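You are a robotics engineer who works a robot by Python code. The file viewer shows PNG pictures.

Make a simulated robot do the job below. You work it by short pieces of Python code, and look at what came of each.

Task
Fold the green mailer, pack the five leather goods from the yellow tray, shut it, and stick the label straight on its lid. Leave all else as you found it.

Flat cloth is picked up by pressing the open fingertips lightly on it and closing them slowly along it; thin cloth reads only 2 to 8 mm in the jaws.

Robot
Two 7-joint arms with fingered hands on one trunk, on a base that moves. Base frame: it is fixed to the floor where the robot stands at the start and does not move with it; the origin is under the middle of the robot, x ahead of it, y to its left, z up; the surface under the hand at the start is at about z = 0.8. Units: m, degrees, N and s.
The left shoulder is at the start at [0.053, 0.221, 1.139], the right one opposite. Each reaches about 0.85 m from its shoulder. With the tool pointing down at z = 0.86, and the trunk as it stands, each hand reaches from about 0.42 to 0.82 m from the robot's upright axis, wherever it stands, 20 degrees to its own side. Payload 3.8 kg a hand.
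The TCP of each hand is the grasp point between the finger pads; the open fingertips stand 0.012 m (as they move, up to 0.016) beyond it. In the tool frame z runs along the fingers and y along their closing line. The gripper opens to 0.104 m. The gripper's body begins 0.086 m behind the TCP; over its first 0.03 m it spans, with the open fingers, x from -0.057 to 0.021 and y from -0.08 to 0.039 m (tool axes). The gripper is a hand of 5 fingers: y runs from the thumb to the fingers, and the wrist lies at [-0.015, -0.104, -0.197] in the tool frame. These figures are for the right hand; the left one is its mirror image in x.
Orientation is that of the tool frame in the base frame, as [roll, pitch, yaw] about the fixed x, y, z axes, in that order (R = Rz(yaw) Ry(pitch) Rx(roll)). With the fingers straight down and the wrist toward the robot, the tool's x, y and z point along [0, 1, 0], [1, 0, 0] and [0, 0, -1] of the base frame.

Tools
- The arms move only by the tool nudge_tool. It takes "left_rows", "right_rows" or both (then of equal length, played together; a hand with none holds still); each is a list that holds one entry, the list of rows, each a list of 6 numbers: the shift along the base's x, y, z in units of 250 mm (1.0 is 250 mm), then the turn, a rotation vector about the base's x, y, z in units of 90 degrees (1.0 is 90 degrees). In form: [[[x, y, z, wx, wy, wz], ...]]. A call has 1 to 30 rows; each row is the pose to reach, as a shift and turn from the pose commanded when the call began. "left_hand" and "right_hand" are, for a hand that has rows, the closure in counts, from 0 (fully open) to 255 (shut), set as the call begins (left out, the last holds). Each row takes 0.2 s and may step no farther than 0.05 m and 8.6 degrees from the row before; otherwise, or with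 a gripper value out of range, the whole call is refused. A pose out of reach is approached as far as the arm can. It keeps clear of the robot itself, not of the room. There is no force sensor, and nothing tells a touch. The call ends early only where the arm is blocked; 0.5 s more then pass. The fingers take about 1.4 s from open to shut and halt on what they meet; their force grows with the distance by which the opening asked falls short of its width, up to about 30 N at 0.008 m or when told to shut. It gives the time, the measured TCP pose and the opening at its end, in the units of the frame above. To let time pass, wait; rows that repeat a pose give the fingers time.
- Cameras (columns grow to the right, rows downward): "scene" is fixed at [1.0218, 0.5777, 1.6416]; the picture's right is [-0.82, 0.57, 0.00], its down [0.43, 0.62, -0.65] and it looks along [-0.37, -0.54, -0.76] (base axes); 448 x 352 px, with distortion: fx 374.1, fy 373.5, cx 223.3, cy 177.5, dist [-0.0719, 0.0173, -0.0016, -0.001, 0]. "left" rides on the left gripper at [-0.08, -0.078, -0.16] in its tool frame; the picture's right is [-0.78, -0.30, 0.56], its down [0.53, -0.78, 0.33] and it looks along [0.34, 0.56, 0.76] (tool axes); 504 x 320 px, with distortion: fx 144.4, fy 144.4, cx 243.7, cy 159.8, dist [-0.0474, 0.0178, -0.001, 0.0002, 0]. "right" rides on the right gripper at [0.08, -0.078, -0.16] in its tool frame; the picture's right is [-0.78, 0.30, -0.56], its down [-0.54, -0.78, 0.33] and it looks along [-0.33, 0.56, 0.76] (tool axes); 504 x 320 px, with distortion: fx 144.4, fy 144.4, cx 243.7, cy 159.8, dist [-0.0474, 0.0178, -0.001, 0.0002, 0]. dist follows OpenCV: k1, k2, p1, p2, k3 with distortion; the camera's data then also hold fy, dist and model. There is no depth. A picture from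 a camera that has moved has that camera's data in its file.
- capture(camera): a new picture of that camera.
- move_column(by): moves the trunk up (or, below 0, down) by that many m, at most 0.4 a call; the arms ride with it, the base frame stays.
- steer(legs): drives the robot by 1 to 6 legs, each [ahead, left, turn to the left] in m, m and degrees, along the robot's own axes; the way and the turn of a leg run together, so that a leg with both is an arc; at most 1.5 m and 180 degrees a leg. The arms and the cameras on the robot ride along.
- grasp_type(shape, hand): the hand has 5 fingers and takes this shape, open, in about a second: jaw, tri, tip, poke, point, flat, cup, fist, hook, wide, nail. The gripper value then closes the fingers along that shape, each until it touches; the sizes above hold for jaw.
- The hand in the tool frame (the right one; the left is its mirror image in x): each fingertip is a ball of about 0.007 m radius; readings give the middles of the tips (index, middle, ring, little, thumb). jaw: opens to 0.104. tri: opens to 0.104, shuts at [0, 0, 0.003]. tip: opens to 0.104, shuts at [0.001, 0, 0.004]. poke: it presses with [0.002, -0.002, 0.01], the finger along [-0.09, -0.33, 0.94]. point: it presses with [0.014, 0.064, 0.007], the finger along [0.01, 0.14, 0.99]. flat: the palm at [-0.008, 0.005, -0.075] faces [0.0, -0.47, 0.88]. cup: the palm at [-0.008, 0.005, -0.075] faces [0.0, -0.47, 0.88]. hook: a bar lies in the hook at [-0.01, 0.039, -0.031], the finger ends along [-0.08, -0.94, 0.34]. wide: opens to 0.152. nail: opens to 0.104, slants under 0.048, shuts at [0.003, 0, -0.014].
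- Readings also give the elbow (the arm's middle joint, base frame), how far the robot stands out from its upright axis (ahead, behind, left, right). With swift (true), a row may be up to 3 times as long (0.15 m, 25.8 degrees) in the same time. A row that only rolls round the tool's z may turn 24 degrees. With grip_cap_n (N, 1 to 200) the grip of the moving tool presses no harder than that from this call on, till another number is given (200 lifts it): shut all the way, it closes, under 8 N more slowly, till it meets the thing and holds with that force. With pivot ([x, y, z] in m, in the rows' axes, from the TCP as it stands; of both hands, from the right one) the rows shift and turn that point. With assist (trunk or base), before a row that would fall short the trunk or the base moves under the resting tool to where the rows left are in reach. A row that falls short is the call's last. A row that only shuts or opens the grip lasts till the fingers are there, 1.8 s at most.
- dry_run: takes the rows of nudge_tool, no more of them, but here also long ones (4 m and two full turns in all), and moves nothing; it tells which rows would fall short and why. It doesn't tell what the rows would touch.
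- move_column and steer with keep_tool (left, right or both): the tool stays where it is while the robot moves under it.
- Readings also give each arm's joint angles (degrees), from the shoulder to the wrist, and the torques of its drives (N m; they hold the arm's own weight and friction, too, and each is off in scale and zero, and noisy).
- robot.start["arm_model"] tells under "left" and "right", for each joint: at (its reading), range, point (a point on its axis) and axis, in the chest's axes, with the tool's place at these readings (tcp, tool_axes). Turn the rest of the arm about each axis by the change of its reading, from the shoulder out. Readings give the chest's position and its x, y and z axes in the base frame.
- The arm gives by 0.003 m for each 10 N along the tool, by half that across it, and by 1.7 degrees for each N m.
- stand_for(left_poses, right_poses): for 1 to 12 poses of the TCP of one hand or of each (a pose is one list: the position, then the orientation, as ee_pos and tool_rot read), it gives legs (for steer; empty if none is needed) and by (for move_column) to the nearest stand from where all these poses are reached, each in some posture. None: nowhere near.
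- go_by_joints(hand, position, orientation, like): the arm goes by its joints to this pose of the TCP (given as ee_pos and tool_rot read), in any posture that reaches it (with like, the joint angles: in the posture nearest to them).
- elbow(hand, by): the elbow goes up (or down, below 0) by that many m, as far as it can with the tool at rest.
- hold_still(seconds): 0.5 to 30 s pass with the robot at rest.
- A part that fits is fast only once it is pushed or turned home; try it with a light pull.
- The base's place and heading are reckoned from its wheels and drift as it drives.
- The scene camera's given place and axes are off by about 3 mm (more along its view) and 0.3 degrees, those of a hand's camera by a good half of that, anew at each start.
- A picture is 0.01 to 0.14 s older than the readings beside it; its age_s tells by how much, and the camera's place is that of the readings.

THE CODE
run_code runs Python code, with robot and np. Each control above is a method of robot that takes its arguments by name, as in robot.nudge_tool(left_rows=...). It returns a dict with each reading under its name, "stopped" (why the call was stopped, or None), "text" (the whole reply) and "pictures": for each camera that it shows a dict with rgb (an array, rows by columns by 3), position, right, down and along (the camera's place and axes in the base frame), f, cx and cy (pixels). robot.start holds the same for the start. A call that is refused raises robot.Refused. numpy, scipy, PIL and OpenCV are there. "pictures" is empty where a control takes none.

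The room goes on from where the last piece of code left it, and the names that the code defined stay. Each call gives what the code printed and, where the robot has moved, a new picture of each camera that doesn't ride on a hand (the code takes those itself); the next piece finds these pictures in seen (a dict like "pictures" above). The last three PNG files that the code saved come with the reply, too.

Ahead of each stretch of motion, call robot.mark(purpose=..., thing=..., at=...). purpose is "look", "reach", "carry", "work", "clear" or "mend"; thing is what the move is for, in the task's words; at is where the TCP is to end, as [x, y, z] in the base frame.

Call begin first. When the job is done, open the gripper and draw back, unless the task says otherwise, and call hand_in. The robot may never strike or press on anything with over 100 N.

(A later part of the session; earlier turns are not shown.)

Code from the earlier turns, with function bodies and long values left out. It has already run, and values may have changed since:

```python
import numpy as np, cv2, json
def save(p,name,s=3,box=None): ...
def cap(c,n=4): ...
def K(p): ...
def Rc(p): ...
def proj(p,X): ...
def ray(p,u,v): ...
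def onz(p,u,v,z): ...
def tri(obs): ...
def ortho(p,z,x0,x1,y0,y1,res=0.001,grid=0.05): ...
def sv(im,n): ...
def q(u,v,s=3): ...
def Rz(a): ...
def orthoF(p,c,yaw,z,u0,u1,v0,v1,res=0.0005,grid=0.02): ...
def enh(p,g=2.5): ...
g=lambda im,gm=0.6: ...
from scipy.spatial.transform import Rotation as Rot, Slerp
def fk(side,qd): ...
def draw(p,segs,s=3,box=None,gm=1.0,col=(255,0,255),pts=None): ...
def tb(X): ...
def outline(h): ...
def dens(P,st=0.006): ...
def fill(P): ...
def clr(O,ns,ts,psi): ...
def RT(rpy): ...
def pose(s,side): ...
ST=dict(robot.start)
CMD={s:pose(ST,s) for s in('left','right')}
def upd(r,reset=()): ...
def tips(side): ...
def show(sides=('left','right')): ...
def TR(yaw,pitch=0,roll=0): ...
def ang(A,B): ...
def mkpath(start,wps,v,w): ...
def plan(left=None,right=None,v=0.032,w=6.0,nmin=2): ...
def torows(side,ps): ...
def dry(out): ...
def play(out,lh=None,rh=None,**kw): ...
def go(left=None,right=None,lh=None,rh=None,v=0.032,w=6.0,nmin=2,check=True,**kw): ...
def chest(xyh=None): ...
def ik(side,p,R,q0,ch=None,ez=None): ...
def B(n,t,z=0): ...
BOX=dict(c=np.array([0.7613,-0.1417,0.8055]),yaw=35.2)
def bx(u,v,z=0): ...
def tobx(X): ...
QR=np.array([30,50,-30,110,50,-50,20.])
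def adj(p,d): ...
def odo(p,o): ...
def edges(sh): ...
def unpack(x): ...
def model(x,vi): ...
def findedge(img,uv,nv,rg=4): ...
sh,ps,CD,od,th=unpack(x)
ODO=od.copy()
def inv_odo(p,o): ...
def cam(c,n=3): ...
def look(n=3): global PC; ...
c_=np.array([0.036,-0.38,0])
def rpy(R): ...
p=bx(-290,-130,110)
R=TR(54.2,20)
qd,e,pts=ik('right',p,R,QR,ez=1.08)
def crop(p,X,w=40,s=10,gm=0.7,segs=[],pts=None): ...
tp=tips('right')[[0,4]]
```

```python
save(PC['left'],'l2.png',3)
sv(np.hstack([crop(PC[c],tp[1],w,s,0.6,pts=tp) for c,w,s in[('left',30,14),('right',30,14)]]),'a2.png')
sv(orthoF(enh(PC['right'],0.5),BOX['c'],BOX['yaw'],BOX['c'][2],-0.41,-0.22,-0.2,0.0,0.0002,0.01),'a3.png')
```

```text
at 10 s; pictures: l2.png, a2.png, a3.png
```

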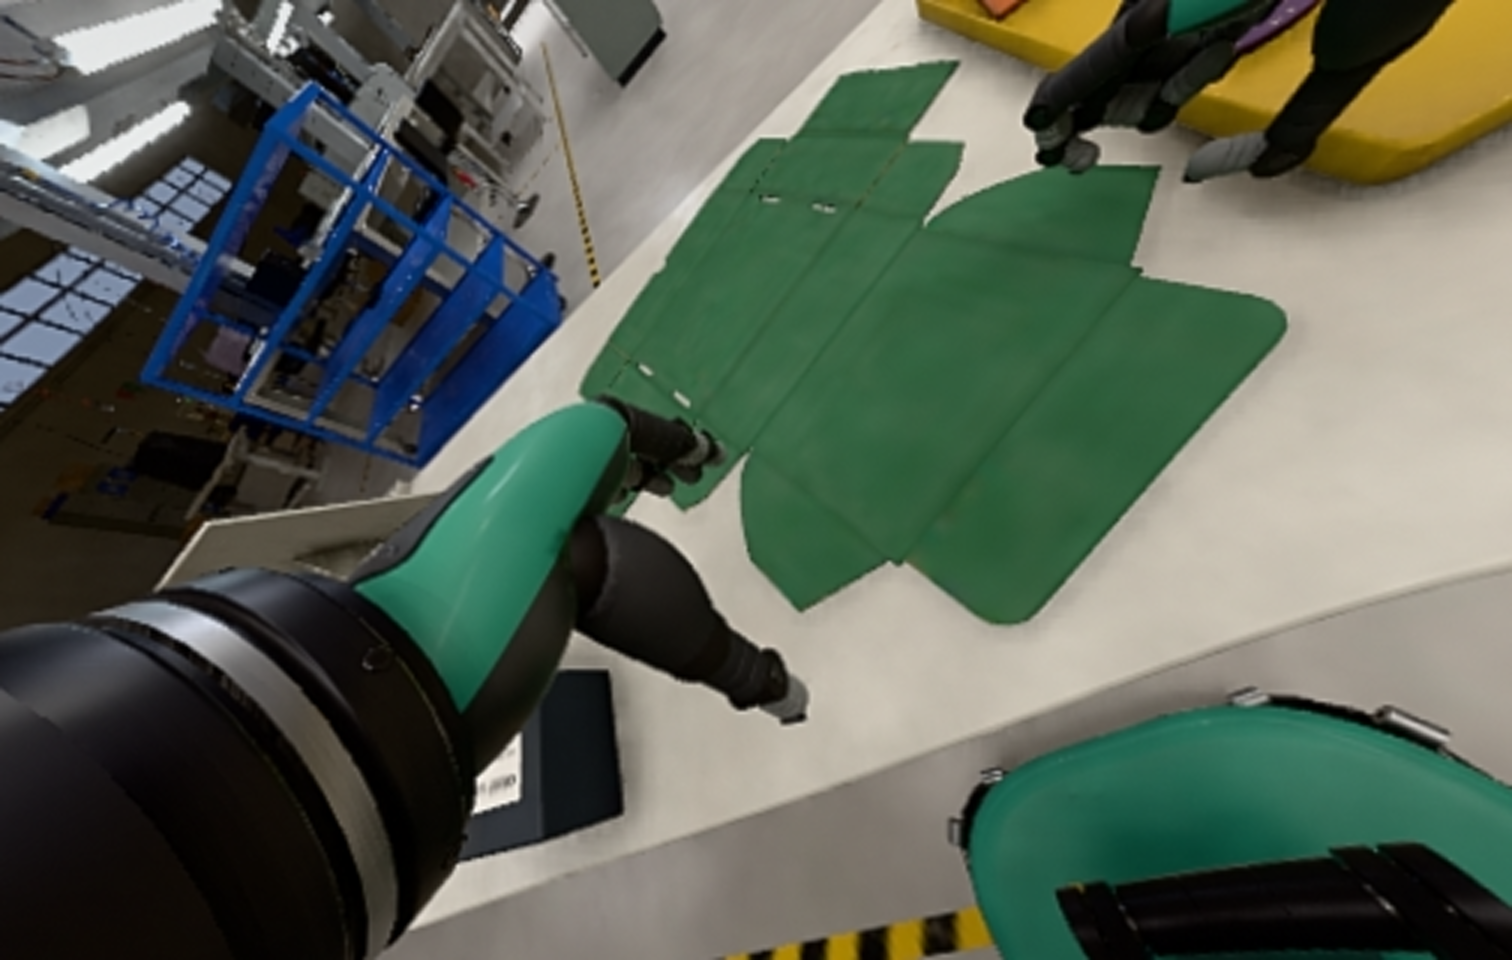

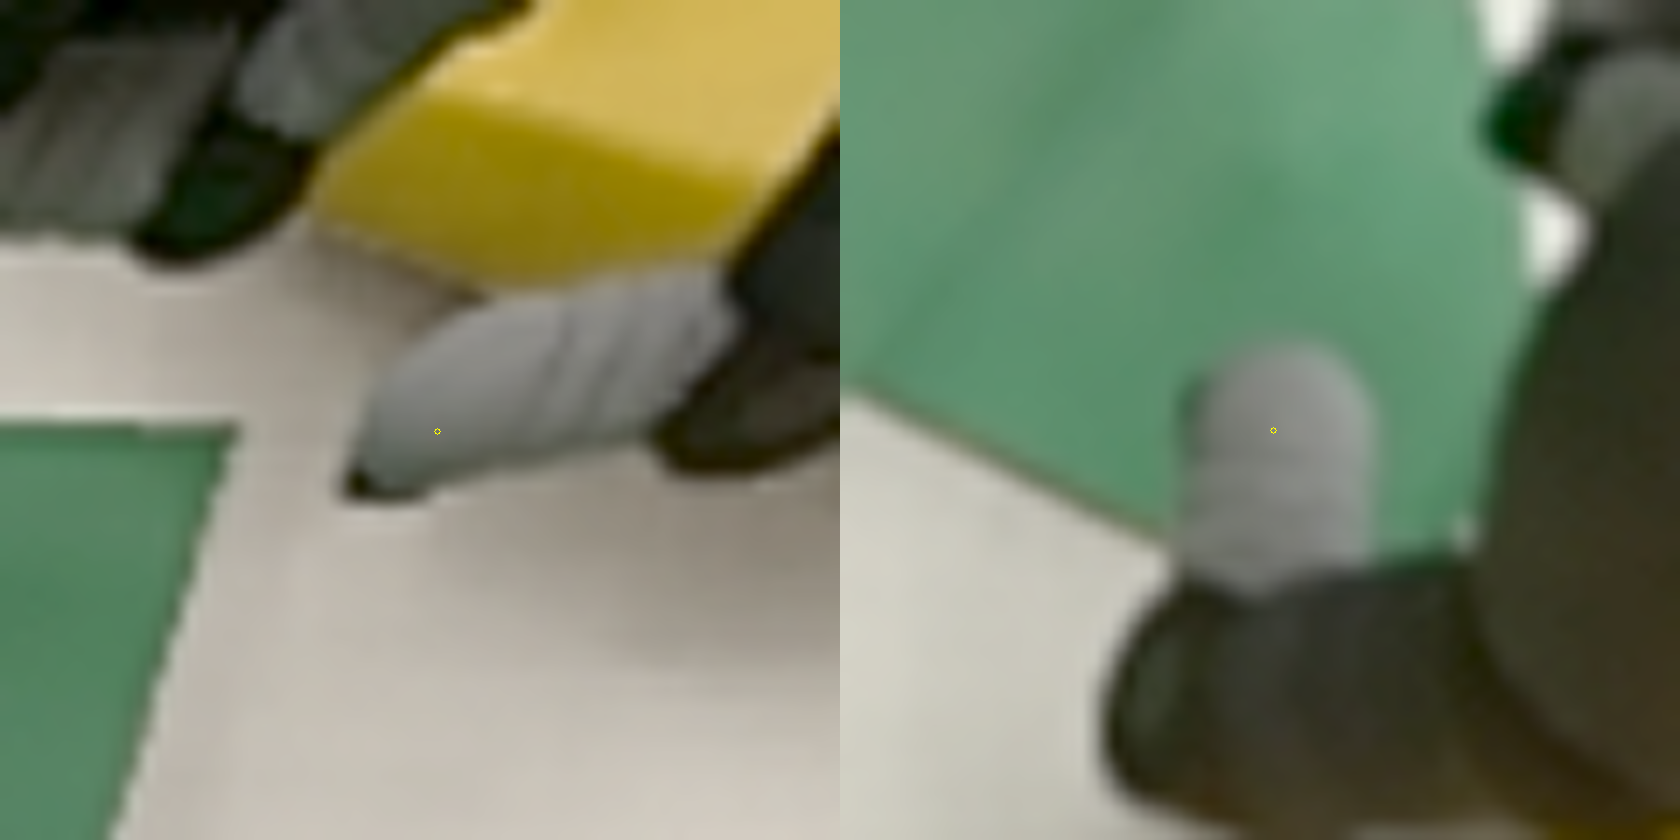

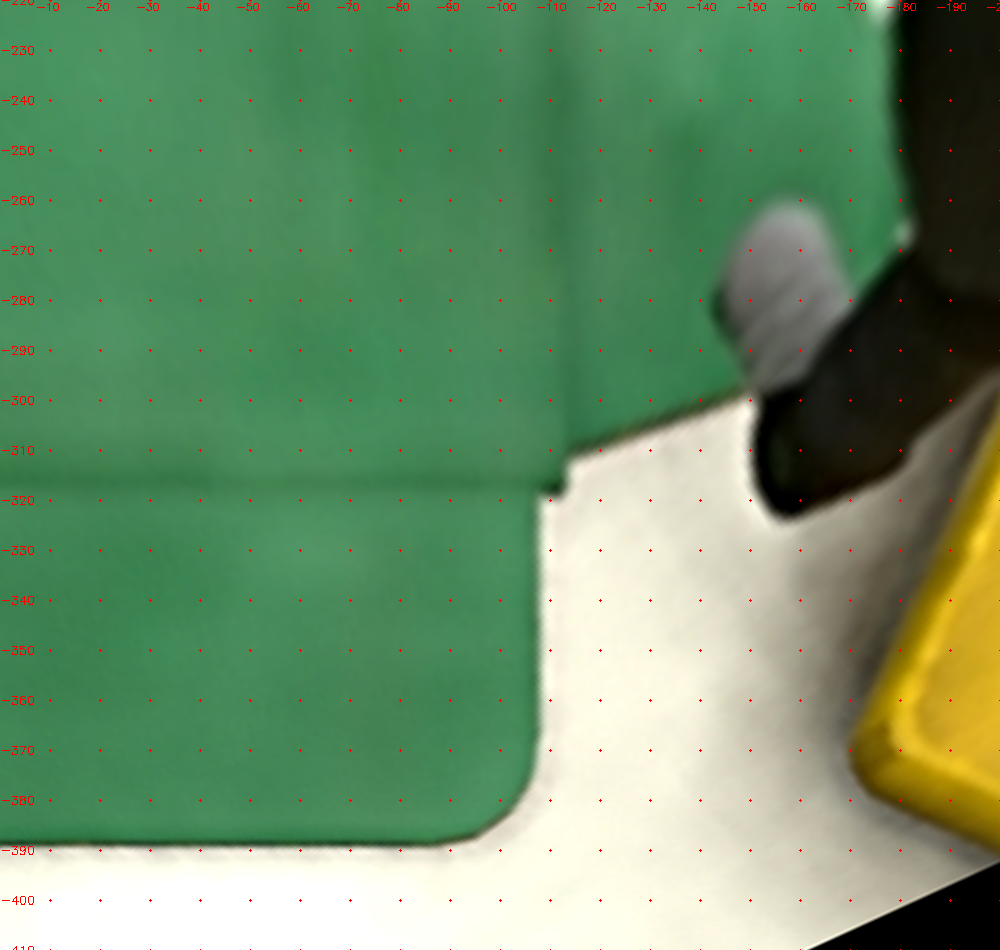

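```python
def planeview(p,o,ex,ey,x0,x1,y0,y1,res=0.0002,grid=0.01,gm=0.6):
    xs=np.arange(x0,x1,res);ys=np.arange(y1,y0,-res)
    X=np.array(o)+xs[None,:,None]*np.array(ex)+ys[:,None,None]*np.array(ey)
    uv=proj(p,X).astype(np.float32); im=cv2.remap(g(p['rgb'],gm),uv[...,0],uv[...,1],cv2.INTER_CUBIC).copy()
    for gx in np.arange(np.ceil(x0/grid)*grid,x1,grid):
        c=int(round((gx-x0)/res)); cv2.putText(im,'%d'%round(gx*1000),(c-10,10),0,0.35,(255,0,0),1)
        for gy in np.arange(np.ceil(y0/grid)*grid,y1,grid):
            r=int(round((y1-gy)/res)); cv2.drawMarker(im,(c,r),(255,0,0),0,4,1)
    for gy in np.arange(np.ceil(y0/grid)*grid,y1,grid): cv2.putText(im,'%d'%round(gy*1000),(0,int(round((y1-gy)/res))+4),0,0.35,(255,0,0),1)
    return im
t,R=pose(ST,'right')
sv(planeview(PC['left'],t+R@[0.002,0,0],R[:,1],-R[:,2],-0.08,0.08,-0.01,0.09,0.00012),'a.png')
print(R.T@(PC['left']['position']-tp[1]))
print('nail corner',R.T@(tri([(PC['left'],*(np.array([int(proj(PC['left'],tp[1])[0])-30,int(proj(PC['left'],tp[1])[1])-30])+np.array([350,492])/14-0.5)),(PC['right'],*(np.array([int(proj(PC['right'],tp[1])[0])-30,int(proj(PC['right'],tp[1])[1])-30])+np.array([1190-840,385])/14-0.5))])[0]-t))
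```

```text
[ 0.2593  0.0856 -0.2263]
nail corner [ 0.0066 -0.0237 -0.0095]
at 10 s; pictures: a.png
```

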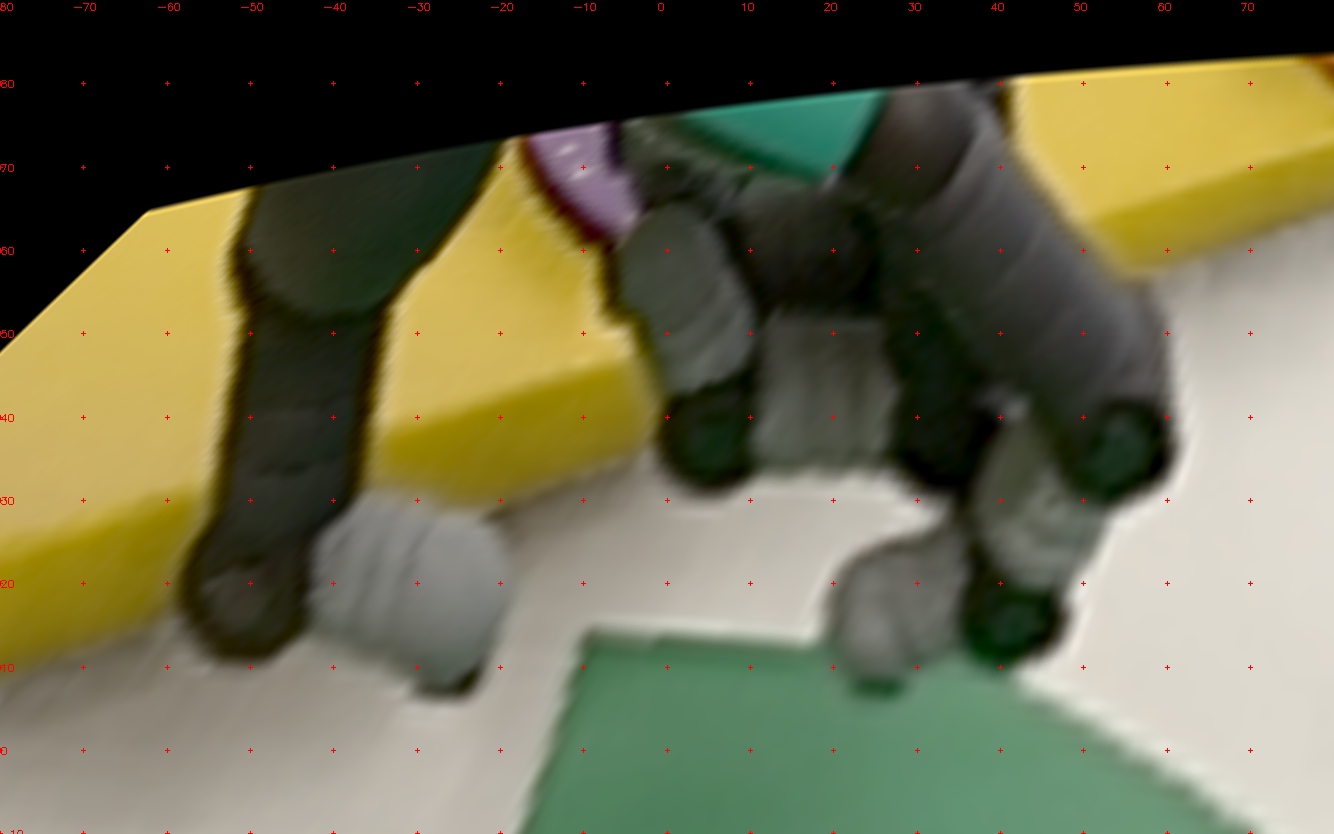

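```python
TH=np.array([1.9,-26.7,-14.4])/1000   # right thumb centre in the tool frame, nail shape at 170 counts
def at(pt,R,off): return (np.array(pt)-R@off,R)
Rs=TR(54.2,8); dpush=Rz(54.2)@np.array([1,0,0.])
E0=bx(-304,-133,0)
RL=TR(-15,0.8)
robot.mark(purpose='reach',thing='green mailer base (hold) and lid edge',at=list(map(float,bx(-25,55,11))))
go(left=[(bx(-150,90,90),TR(-3)),(bx(-35,58,40),RL),(bx(-25,55,17),RL,0.012)],right=[at(E0-dpush*0.016+[0,0,0.013],Rs,TH)])
show()
print(tobx(tips('left')),tobx(tips('right')))
```

```text
dry(13 rows): every row is in reach
NOTE ["left joints allow a turn about the tool's z of: [20.0, -80.0]", "right joints allow a turn about the tool's z of: [160.0, -170.0]"]
t 12.9 stopped None base [0.0357, -0.38, 13.2] chest [0.0502, -0.3744, 1.1449]
left jaw pos [ 0.7042 -0.11    0.8217] rot [179.3, 0.0, 75.1] err_mm [ 0.7  0.8 -1.4] deg 0.1 gap 0.1037
   q [63.7, 9.6, -31.2, 51.0, 38.4, -61.7, -12.2] elbow [0.2784, -0.0598, 0.9954] tq [17.01, 0.08, 3.0, 6.96, 0.09, 0.95, 0.1]
   tips [[-5.8, 58.3, 3.6], [11.1, 59.2, 4.6], [28.4, 59.5, 0.2], [43.3, 57.5, -19.6], [-0.7, -58.9, 2.4]]
right nail pos [ 0.593  -0.4161  0.8071] rot [172.0, 0.0, 144.2] err_mm [ 0.2  0.1 -1.5] deg 0.0 gap 0.0341
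   q [55.5, 60.0, -63.5, 106.2, 65.8, -39.1, 2.1] elbow [0.3215, -0.7843, 1.0339] tq [10.92, 4.39, 7.22, 2.68, -0.01, 0.91, 0.03]
   tips [[1.7, 23.9, -12.8], [-8.8, -3.2, -47.1], [-25.0, -6.8, -55.6], [-36.0, -8.1, -62.5], [1.8, -24.8, -15.2]]
[[  8.9495   6.7793  12.6651]
 [ 22.4996  16.9202  11.6761]
 [ 35.9293  27.8286  16.0795]
 [ 45.922   39.1061  35.8536]
 [-62.3208  99.9661  12.4332]] [[-271.1936 -122.0436   16.9542]
 [-297.6626 -142.263    47.1488]
 [-296.8775 -159.1262   55.0651]
 [-295.4213 -170.2586   61.717 ]
 [-317.1404 -137.7592   12.5531]]
at 13 s; pictures: scene
```

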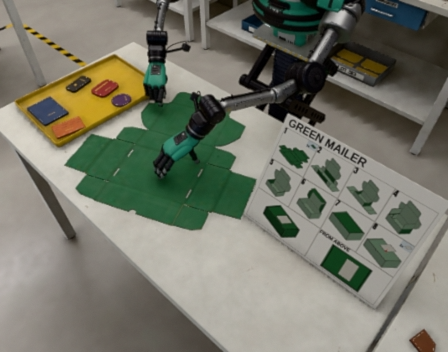

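```python
def step(left=None,right=None,n=1,lh=None,rh=None,**kw):
    out={s:[(CMD[s][0]+np.array(d)*k/n,CMD[s][1]) for k in range(1,n+1)] for s,d in(('left',left),('right',right)) if d is not None}
    return play(out,lh,rh,**kw)
def wrench(side):
    """least-squares force at the TCP that would give the joint torques (only differences count)"""
    c,A=chest(); t,R,pts,axs=fk(side,np.array(ST[side+'_joint angles'])); J=np.cross(axs,t-pts)
    return A@np.linalg.lstsq(J,np.array(ST[side+'_joint torques']),rcond=None)[0]
def brief(side,idx=(0,4)):
    t,R=pose(ST,side); print(side,'z %.4f'%t[2],'err',((t-CMD[side][0])*1000).round(1),'deg %.1f'%ang(R,CMD[side][1]),'F',wrench(side).round(1),'tips',(np.array(ST[side+'_fingertips'])[list(idx)]*1000).round(1).tolist())
_play=play
def play(out,lh=None,rh=None,**kw):
    n=len(next(iter(out.values()))); nch=int(np.ceil(n/30))
    for ch in np.array_split(np.arange(n),nch):
        a={s+'_rows':torows(s,[o[i] for i in ch]) for s,o in out.items()}
        if lh is not None: a['left_hand']=int(lh)
        if rh is not None: a['right_hand']=int(rh)
        r=upd(robot.nudge_tool(**a,**kw))
        for s,o in out.items(): CMD[s]=o[ch[-1]]
        extra=[l for l in r['text'].split('\n') if l.split(':')[0] not in robot.start and 'joints allow' not in l]
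        if extra: print('NOTE',extra)
        if r['stopped']:
            print('STOPPED',r['stopped']); 
            for s in out: CMD[s]=pose(ST,s)
            return False
    return True
brief('left',(0,1,4));brief('right')
step(left=[0,0,-0.005],right=[0,0,-0.004],n=2); brief('left',(0,1,4));brief('right')
step(left=[0,0,-0.003],right=[0,0,-0.002],n=1); brief('left',(0,1,4));brief('right')
```

```text
left z 0.8217 err [ 0.7  0.8 -1.4] deg 0.1 F [-4.6  2.3 25.5] tips [[-5.8, 58.3, 3.6], [11.1, 59.2, 4.6], [-0.7, -58.9, 2.4]]
right z 0.8071 err [ 0.2  0.1 -1.5] deg 0.0 F [ -6.6 -11.7  25.7] tips [[1.7, 23.9, -12.8], [1.8, -24.8, -15.2]]
left z 0.8176 err [ 1.8  0.6 -0.5] deg 0.1 F [-2.5  1.3 24.2] tips [[-5.8, 58.3, 3.6], [11.1, 59.2, 4.6], [-0.7, -58.9, 2.4]]
right z 0.8047 err [-1.   1.3  0.1] deg 0.0 F [ -5.  -10.9  25.1] tips [[1.7, 23.9, -12.8], [1.8, -24.8, -15.2]]
left z 0.8140 err [ 1.3  0.4 -1.1] deg 0.1 F [-3.2  1.4 24.9] tips [[-5.8, 58.3, 3.6], [11.1, 59.2, 4.6], [-0.7, -58.9, 2.4]]
right z 0.8025 err [-0.4  0.1 -0.1] deg 0.0 F [ -7.6 -13.   26.7] tips [[1.7, 23.9, -12.8], [1.8, -24.8, -15.2]]
at 14 s; pictures: scene
```

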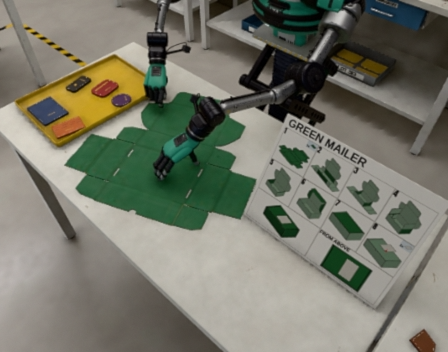

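```python
step(left=[0,0,-0.002],right=[0,0,-0.002]); brief('left',(0,1,4));brief('right')
step(left=[0,0,-0.002],right=[0,0,-0.0015]); brief('left',(0,1,4));brief('right')
```

```text
left z 0.8147 err [ 1.5 -0.4  1.6] deg 0.3 F [-4.5  1.8 23.3] tips [[-5.8, 58.3, 3.6], [11.1, 59.2, 4.6], [-0.7, -58.9, 2.4]]
right z 0.8006 err [ 0.2 -0.3 -0. ] deg 0.0 F [ -5.8 -11.   25.1] tips [[1.7, 23.9, -12.8], [1.8, -24.8, -15.2]]
left z 0.8144 err [ 1.6 -0.4  3.3] deg 0.3 F [-4.6  1.7 22.2] tips [[-5.8, 58.3, 3.6], [11.1, 59.2, 4.6], [-0.3, -59.9, 2.2]]
right z 0.7993 err [-0.3  0.1  0.2] deg 0.0 F [ -5.4 -11.   25.3] tips [[1.7, 23.9, -12.8], [1.8, -24.8, -15.2]]
at 15 s; pictures: scene
```

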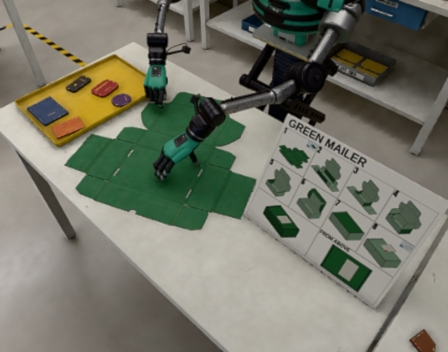

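```python
step(left=[0,0,-0.002],right=[0,0,-0.0015]); brief('left',(0,1,4));brief('right')
step(left=[0,0,-0.002],right=[0,0,-0.0015]); brief('left',(0,1,4));brief('right')
look(3)
sv(np.hstack([crop(PC[c],tips('right')[4],w,s,0.6,pts=tips('right')[[0,4]]) for c,w,s in[('right',40,10),('scene',25,16)]]),'a.png')
```

```text
left z 0.8130 err [ 1.2 -1.   3.9] deg 0.6 F [-4.5  1.5 19.4] tips [[-5.8, 58.3, 3.6], [10.9, 58.4, 4.0], [-0.3, -59.9, 2.2]]
right z 0.7974 err [-0.3 -0.6 -0.2] deg 0.1 F [ -5.7 -11.2  25.7] tips [[1.7, 23.9, -12.8], [1.8, -24.8, -15.2]]
left z 0.8131 err [ 0.7 -1.1  6. ] deg 0.9 F [-2.4  0.6 16.1] tips [[-5.8, 58.3, 3.6], [10.7, 59.0, 4.6], [-0.3, -59.9, 2.2]]
right z 0.7974 err [-1.1  0.1  1.3] deg 0.1 F [ -6.5 -11.5  24.7] tips [[1.7, 23.9, -12.8], [0.5, -24.5, -14.9]]
at 17 s; pictures: scene, a.png
```

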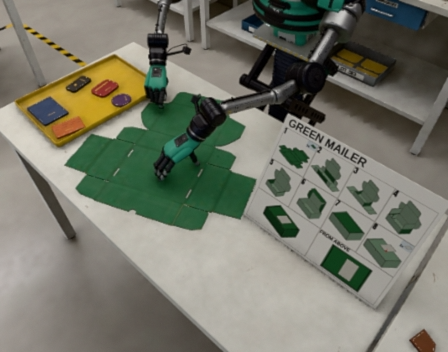

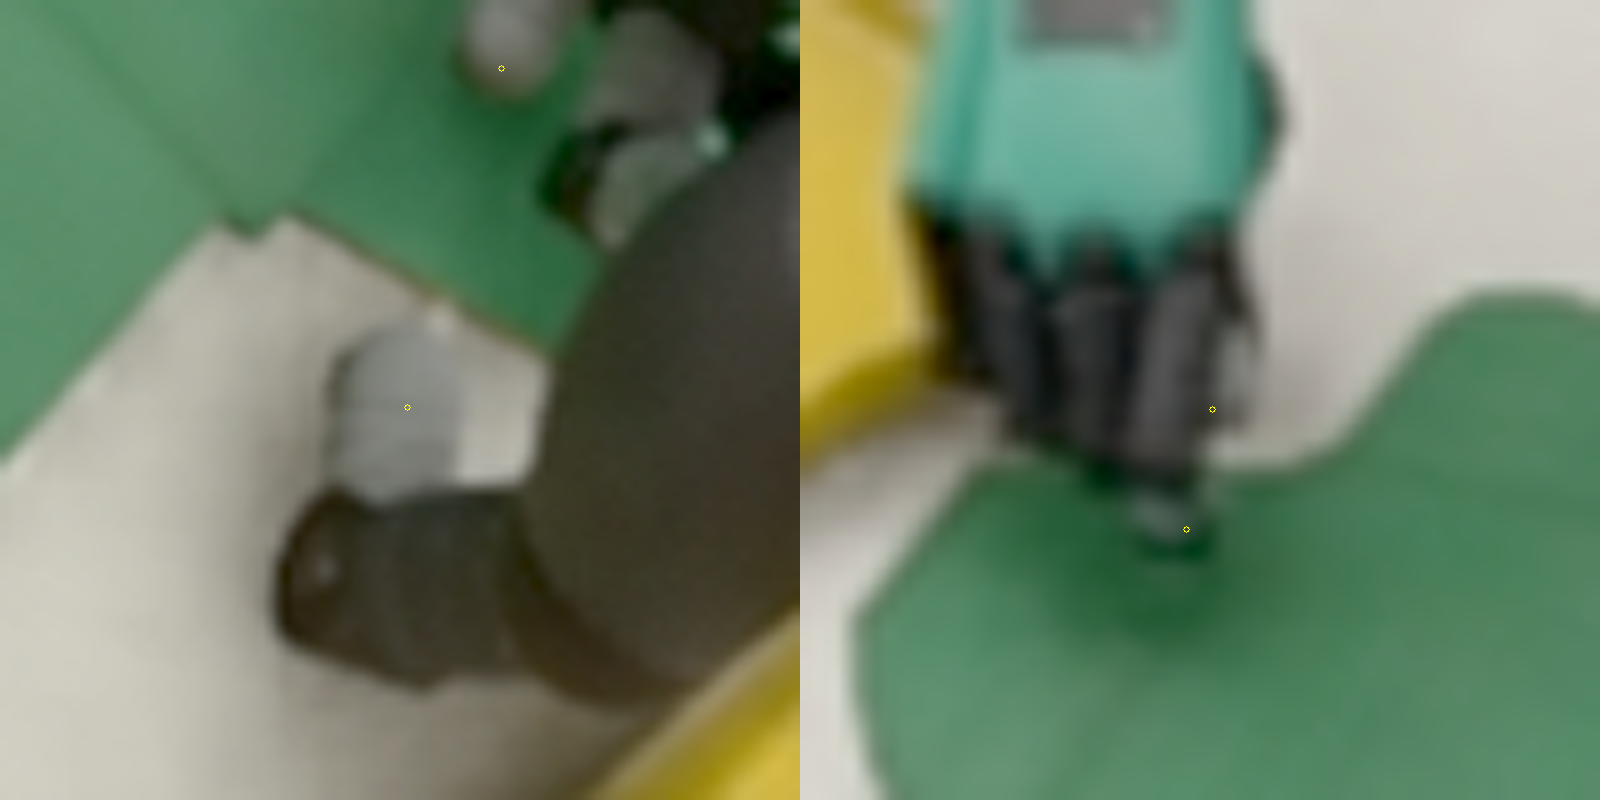

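```python
robot.mark(purpose='work',thing='green mailer: lift lid and back wall',at=list(map(float,bx(-260,-125,110))))
def rel(side,i,E,d): X=tips(side)[i]-E; return 'tip along %.1f z %.4f'%(X@d*1000,tips(side)[i][2])
print(rel('right',4,E0,dpush))
step(right=dpush*0.009+[0,0,-0.0007],n=3); brief('right'); print(rel('right',4,E0,dpush))
step(right=dpush*0.004,n=2); brief('right'); print(rel('right',4,E0,dpush))
step(right=dpush*0.003,n=2); brief('right'); print(rel('right',4,E0,dpush)); brief('left')
look(3)
sv(np.hstack([crop(PC[c],tips('right')[4],w,s,0.6,pts=tips('right')[[0,4]]) for c,w,s in[('right',40,10),('scene',25,16)]]),'a.png')
```

```text
tip along -14.4 z 0.8087
right z 0.7960 err [-0.  -0.5  0.6] deg 0.1 F [-4.9 -9.7 22.6] tips [[1.7, 23.9, -12.8], [1.2, -24.9, -14.9]]
tip along -5.7 z 0.8073
right z 0.7971 err [-2.1 -0.3  1.7] deg 0.1 F [-1.8 -7.3 21. ] tips [[1.7, 23.9, -12.8], [1.7, -26.5, -14.8]]
tip along -4.3 z 0.8081
right z 0.7957 err [-0.9 -1.8  0.3] deg 0.1 F [-1.5 -5.1 21.1] tips [[1.7, 23.9, -12.8], [0.4, -26.4, -14.9]]
tip along -1.8 z 0.8068
left z 0.8124 err [ 1.4 -0.1  5.3] deg 0.6 F [-6.   0.7 18.1] tips [[-5.8, 58.3, 3.6], [-0.5, -56.9, 2.0]]
at 21 s; pictures: scene, a.png
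```

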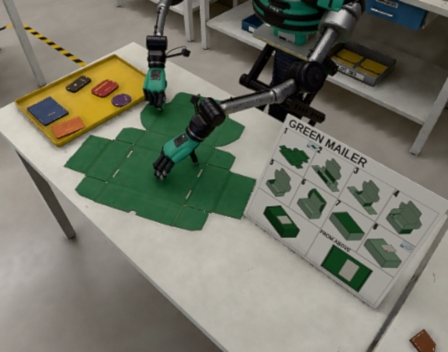

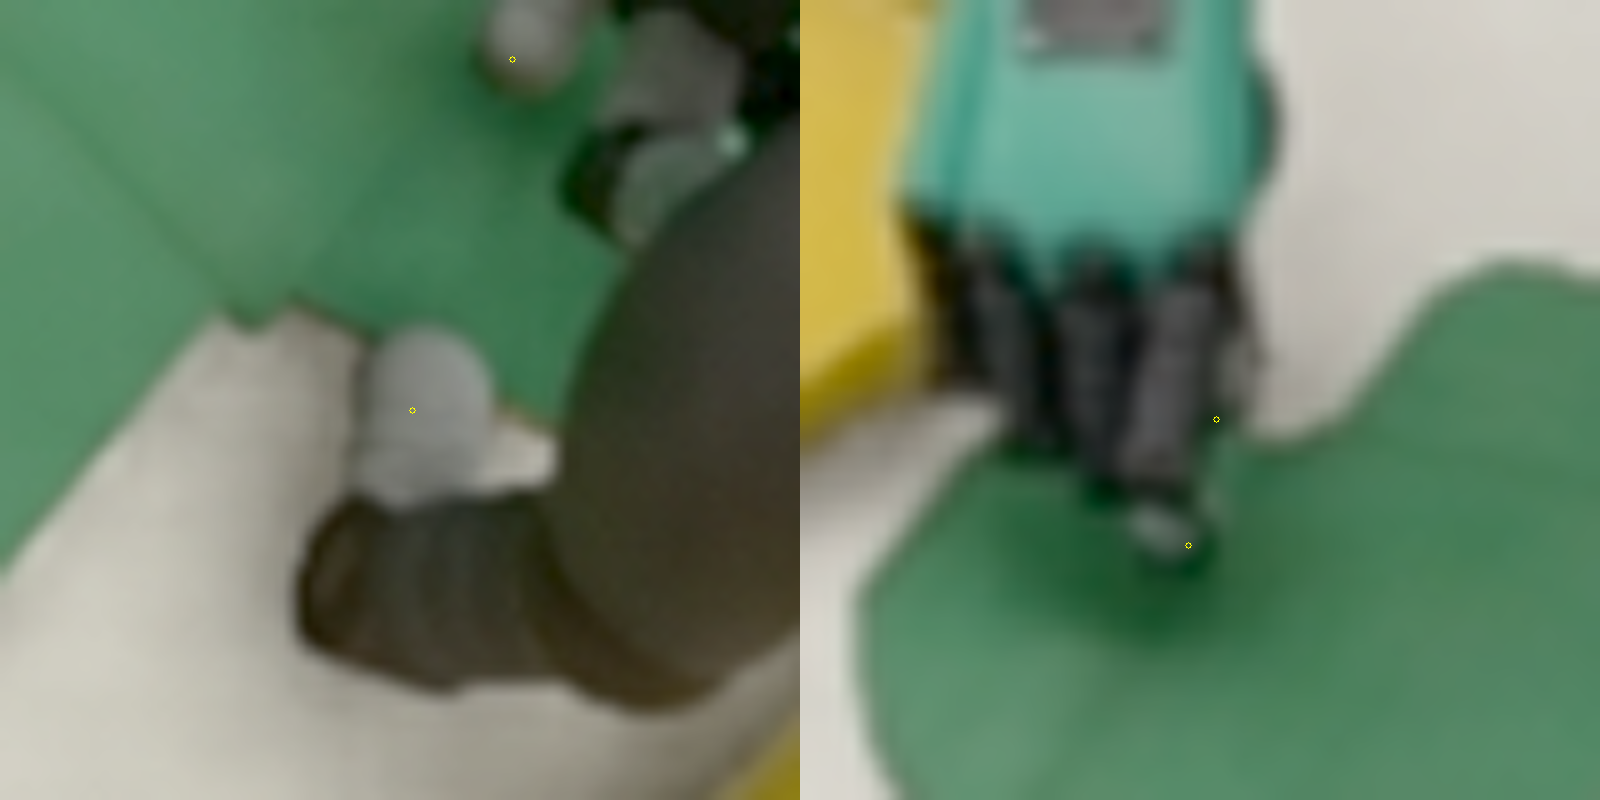

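```python
U=Rz(BOX['yaw'])@np.array([1,0,0.]);V=Rz(BOX['yaw'])@np.array([0,1,0.]);Z=np.array([0,0,1.])
pA=CMD['right'][0].copy()
def arc1(a,extra): a=np.radians(a); return pA+U*(0.222*(1-np.cos(a))+extra)+Z*0.222*np.sin(a)
play({'right':[(arc1(a,e),Rs) for a,e in[(0.6,0.0003),(1.5,0.0006),(3,0.001),(5,0.0013),(7,0.0015)]]})
brief('right');brief('left');look(3)
sv(np.hstack([crop(PC[c],tips('right')[4],w,s,0.6,pts=tips('right')[[0,4]]) for c,w,s in[('right',80,5),('scene',50,8)]]),'a.png')
```

```text
right z 0.8208 err [-1.7 -2.3 -1.7] deg 0.1 F [-3.3 -5.6 25.1] tips [[1.7, 23.9, -12.8], [2.4, -24.3, -14.9]]
left z 0.8130 err [1.3 0.2 5.9] deg 0.7 F [-3.2  0.8 16.4] tips [[-5.8, 58.3, 3.6], [0.1, -55.8, 2.5]]
at 25 s; pictures: scene, a.png
```

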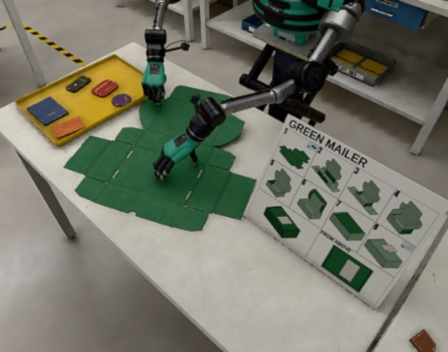

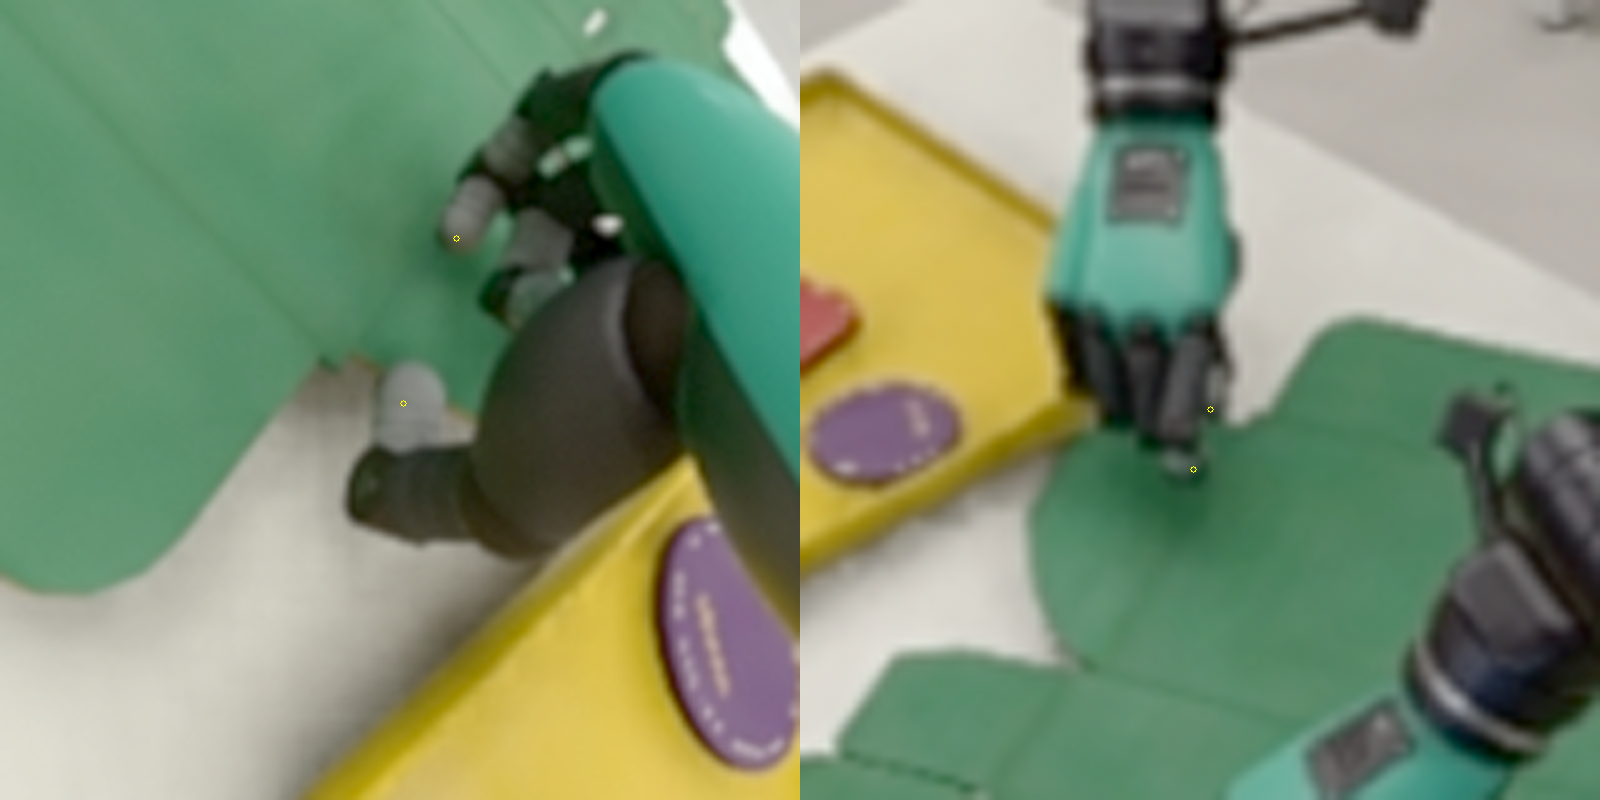

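```python
TH=np.array([1.8,-24.8,-15.0])/1000
def arc2(a,extra):
    ar=np.radians(a); r_=0.222-extra
    th=pA+Rs@TH+U*(0.222-r_*np.cos(ar))+Z*r_*np.sin(ar)
    return at(th,Rot.from_rotvec(V*np.radians(0.7*(a-7))).as_matrix()@Rs,TH)
out={'right':[arc2(a,0.0015+(a-7)*0.00006) for a in[8.5,11,14.5,18.5,23,27.5,32,36.5,41,45,48,50]]}
assert dry(out); play(out)
brief('right');brief('left');look(3)
def hinge(T,p,axis,a):
    R=Rot.from_rotvec(np.array(axis,float)*np.radians(a)).as_matrix(); M=np.eye(4);M[:3,:3]=R;M[:3,3]=np.array(p)-R@p; return T@M
ANG=dict(F=0,B=0,L=0,T=0,eFL=0,eFR=0,eBL=0,eBR=0,wL=0,wR=0,sL=0,sR=0,iL=0,iR=0)
def panels(A=None,box=None):
    A=A or ANG; box=box or BOX; T0=np.eye(4);T0[:3,:3]=Rz(box['yaw'])/1000;T0[:3,3]=box['c']; o={}
    def add(n,T,P): P=np.array(P,float); o[n]=(np.c_[P,np.zeros(len(P)),np.ones(len(P))]@T.T)[:,:3]
    add('base',T0,[(82,124),(82,-124),(-82,-124),(-82,124)])
    TF=hinge(T0,(82,0,0),(0,-1,0),A['F']);add('F',TF,[(82,121),(158,121),(158,-121),(82,-121)])
    TB=hinge(T0,(-82,0,0),(0,1,0),A['B']);add('B',TB,[(-82,121),(-158,121),(-158,-121),(-82,-121)])
    TL=hinge(TB,(-158,0,0),(0,1,0),A['L']);add('L',TL,[(-158,113),(-316,113),(-316,-113),(-158,-113)])
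    TT=hinge(TL,(-316,0,0),(0,1,0),A['T']);add('T',TT,[(-316,109),(-371,109),(-382,104.5),(-386.4,94),(-386.4,-94),(-382,-104.5),(-371,-109),(-316,-109)])
    for s,m in(('L',1),('R',-1)):
        ear=np.array([(84.5,121),(156,121),(152.5,173),(140,198),(84.5,198)])
        add('eF'+s,hinge(TF,(0,121*m,0),(m,0,0),A['eF'+s]),ear*[1,m]); add('eB'+s,hinge(TB,(0,121*m,0),(m,0,0),A['eB'+s]),ear*[-1,m])
        add('w'+s,hinge(TL,(0,113*m,0),(m,0,0),A['w'+s]),np.array([(-161,113),(-164,127),(-172,141),(-188,157),(-206,169),(-229,182),(-285,182),(-309.5,113)])*[1,m])
        TS=hinge(T0,(0,124*m,0),(m,0,0),A['s'+s]);add('s'+s,TS,np.array([(82,124),(82,201),(-82,201),(-82,124)])*[1,m])
        TI=hinge(hinge(TS,(0,201*m,0),(m,0,0),A['i'+s]/2),(0,207.5*m,0),(m,0,0),A['i'+s]/2);add('i'+s,TI,np.array([(78,207.5),(76,283),(-76,283),(-78,207.5)])*[1,m])
        for k in(1,-1): add('slot'+s+str(k),T0,np.array([(26,115),(60,115),(60,121),(26,121)])*[k,m])
    return o
def over(c,s=3,box=None,A=None,gm=0.8,only=None):
    p=PC[c] if isinstance(c,str) else c
    return draw(p,[np.vstack([P,P[:1]]) for n,P in panels(A).items() if only is None or n in only],s,box,gm)
BOX['c'][2]=0.8035
ANG['B']=50
sv(over('scene',5,(30,20,300,250)),'s.png');sv(over('right'),'r.png');sv(over('left'),'l.png')
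```

```text
dry(12 rows): every row is in reach
right z 0.9530 err [-1.3  0.2  2.1] deg 0.2 F [ 2.7 -2.  27.5] tips [[1.7, 23.9, -12.8], [2.4, -24.3, -14.9]]
left z 0.8132 err [ 2.9 -0.3  6.1] deg 0.7 F [-6.3  1.3 17.1] tips [[-5.8, 58.3, 3.6], [-1.2, -57.2, 1.0]]
at 31 s; pictures: scene, s.png, r.png, l.png
```

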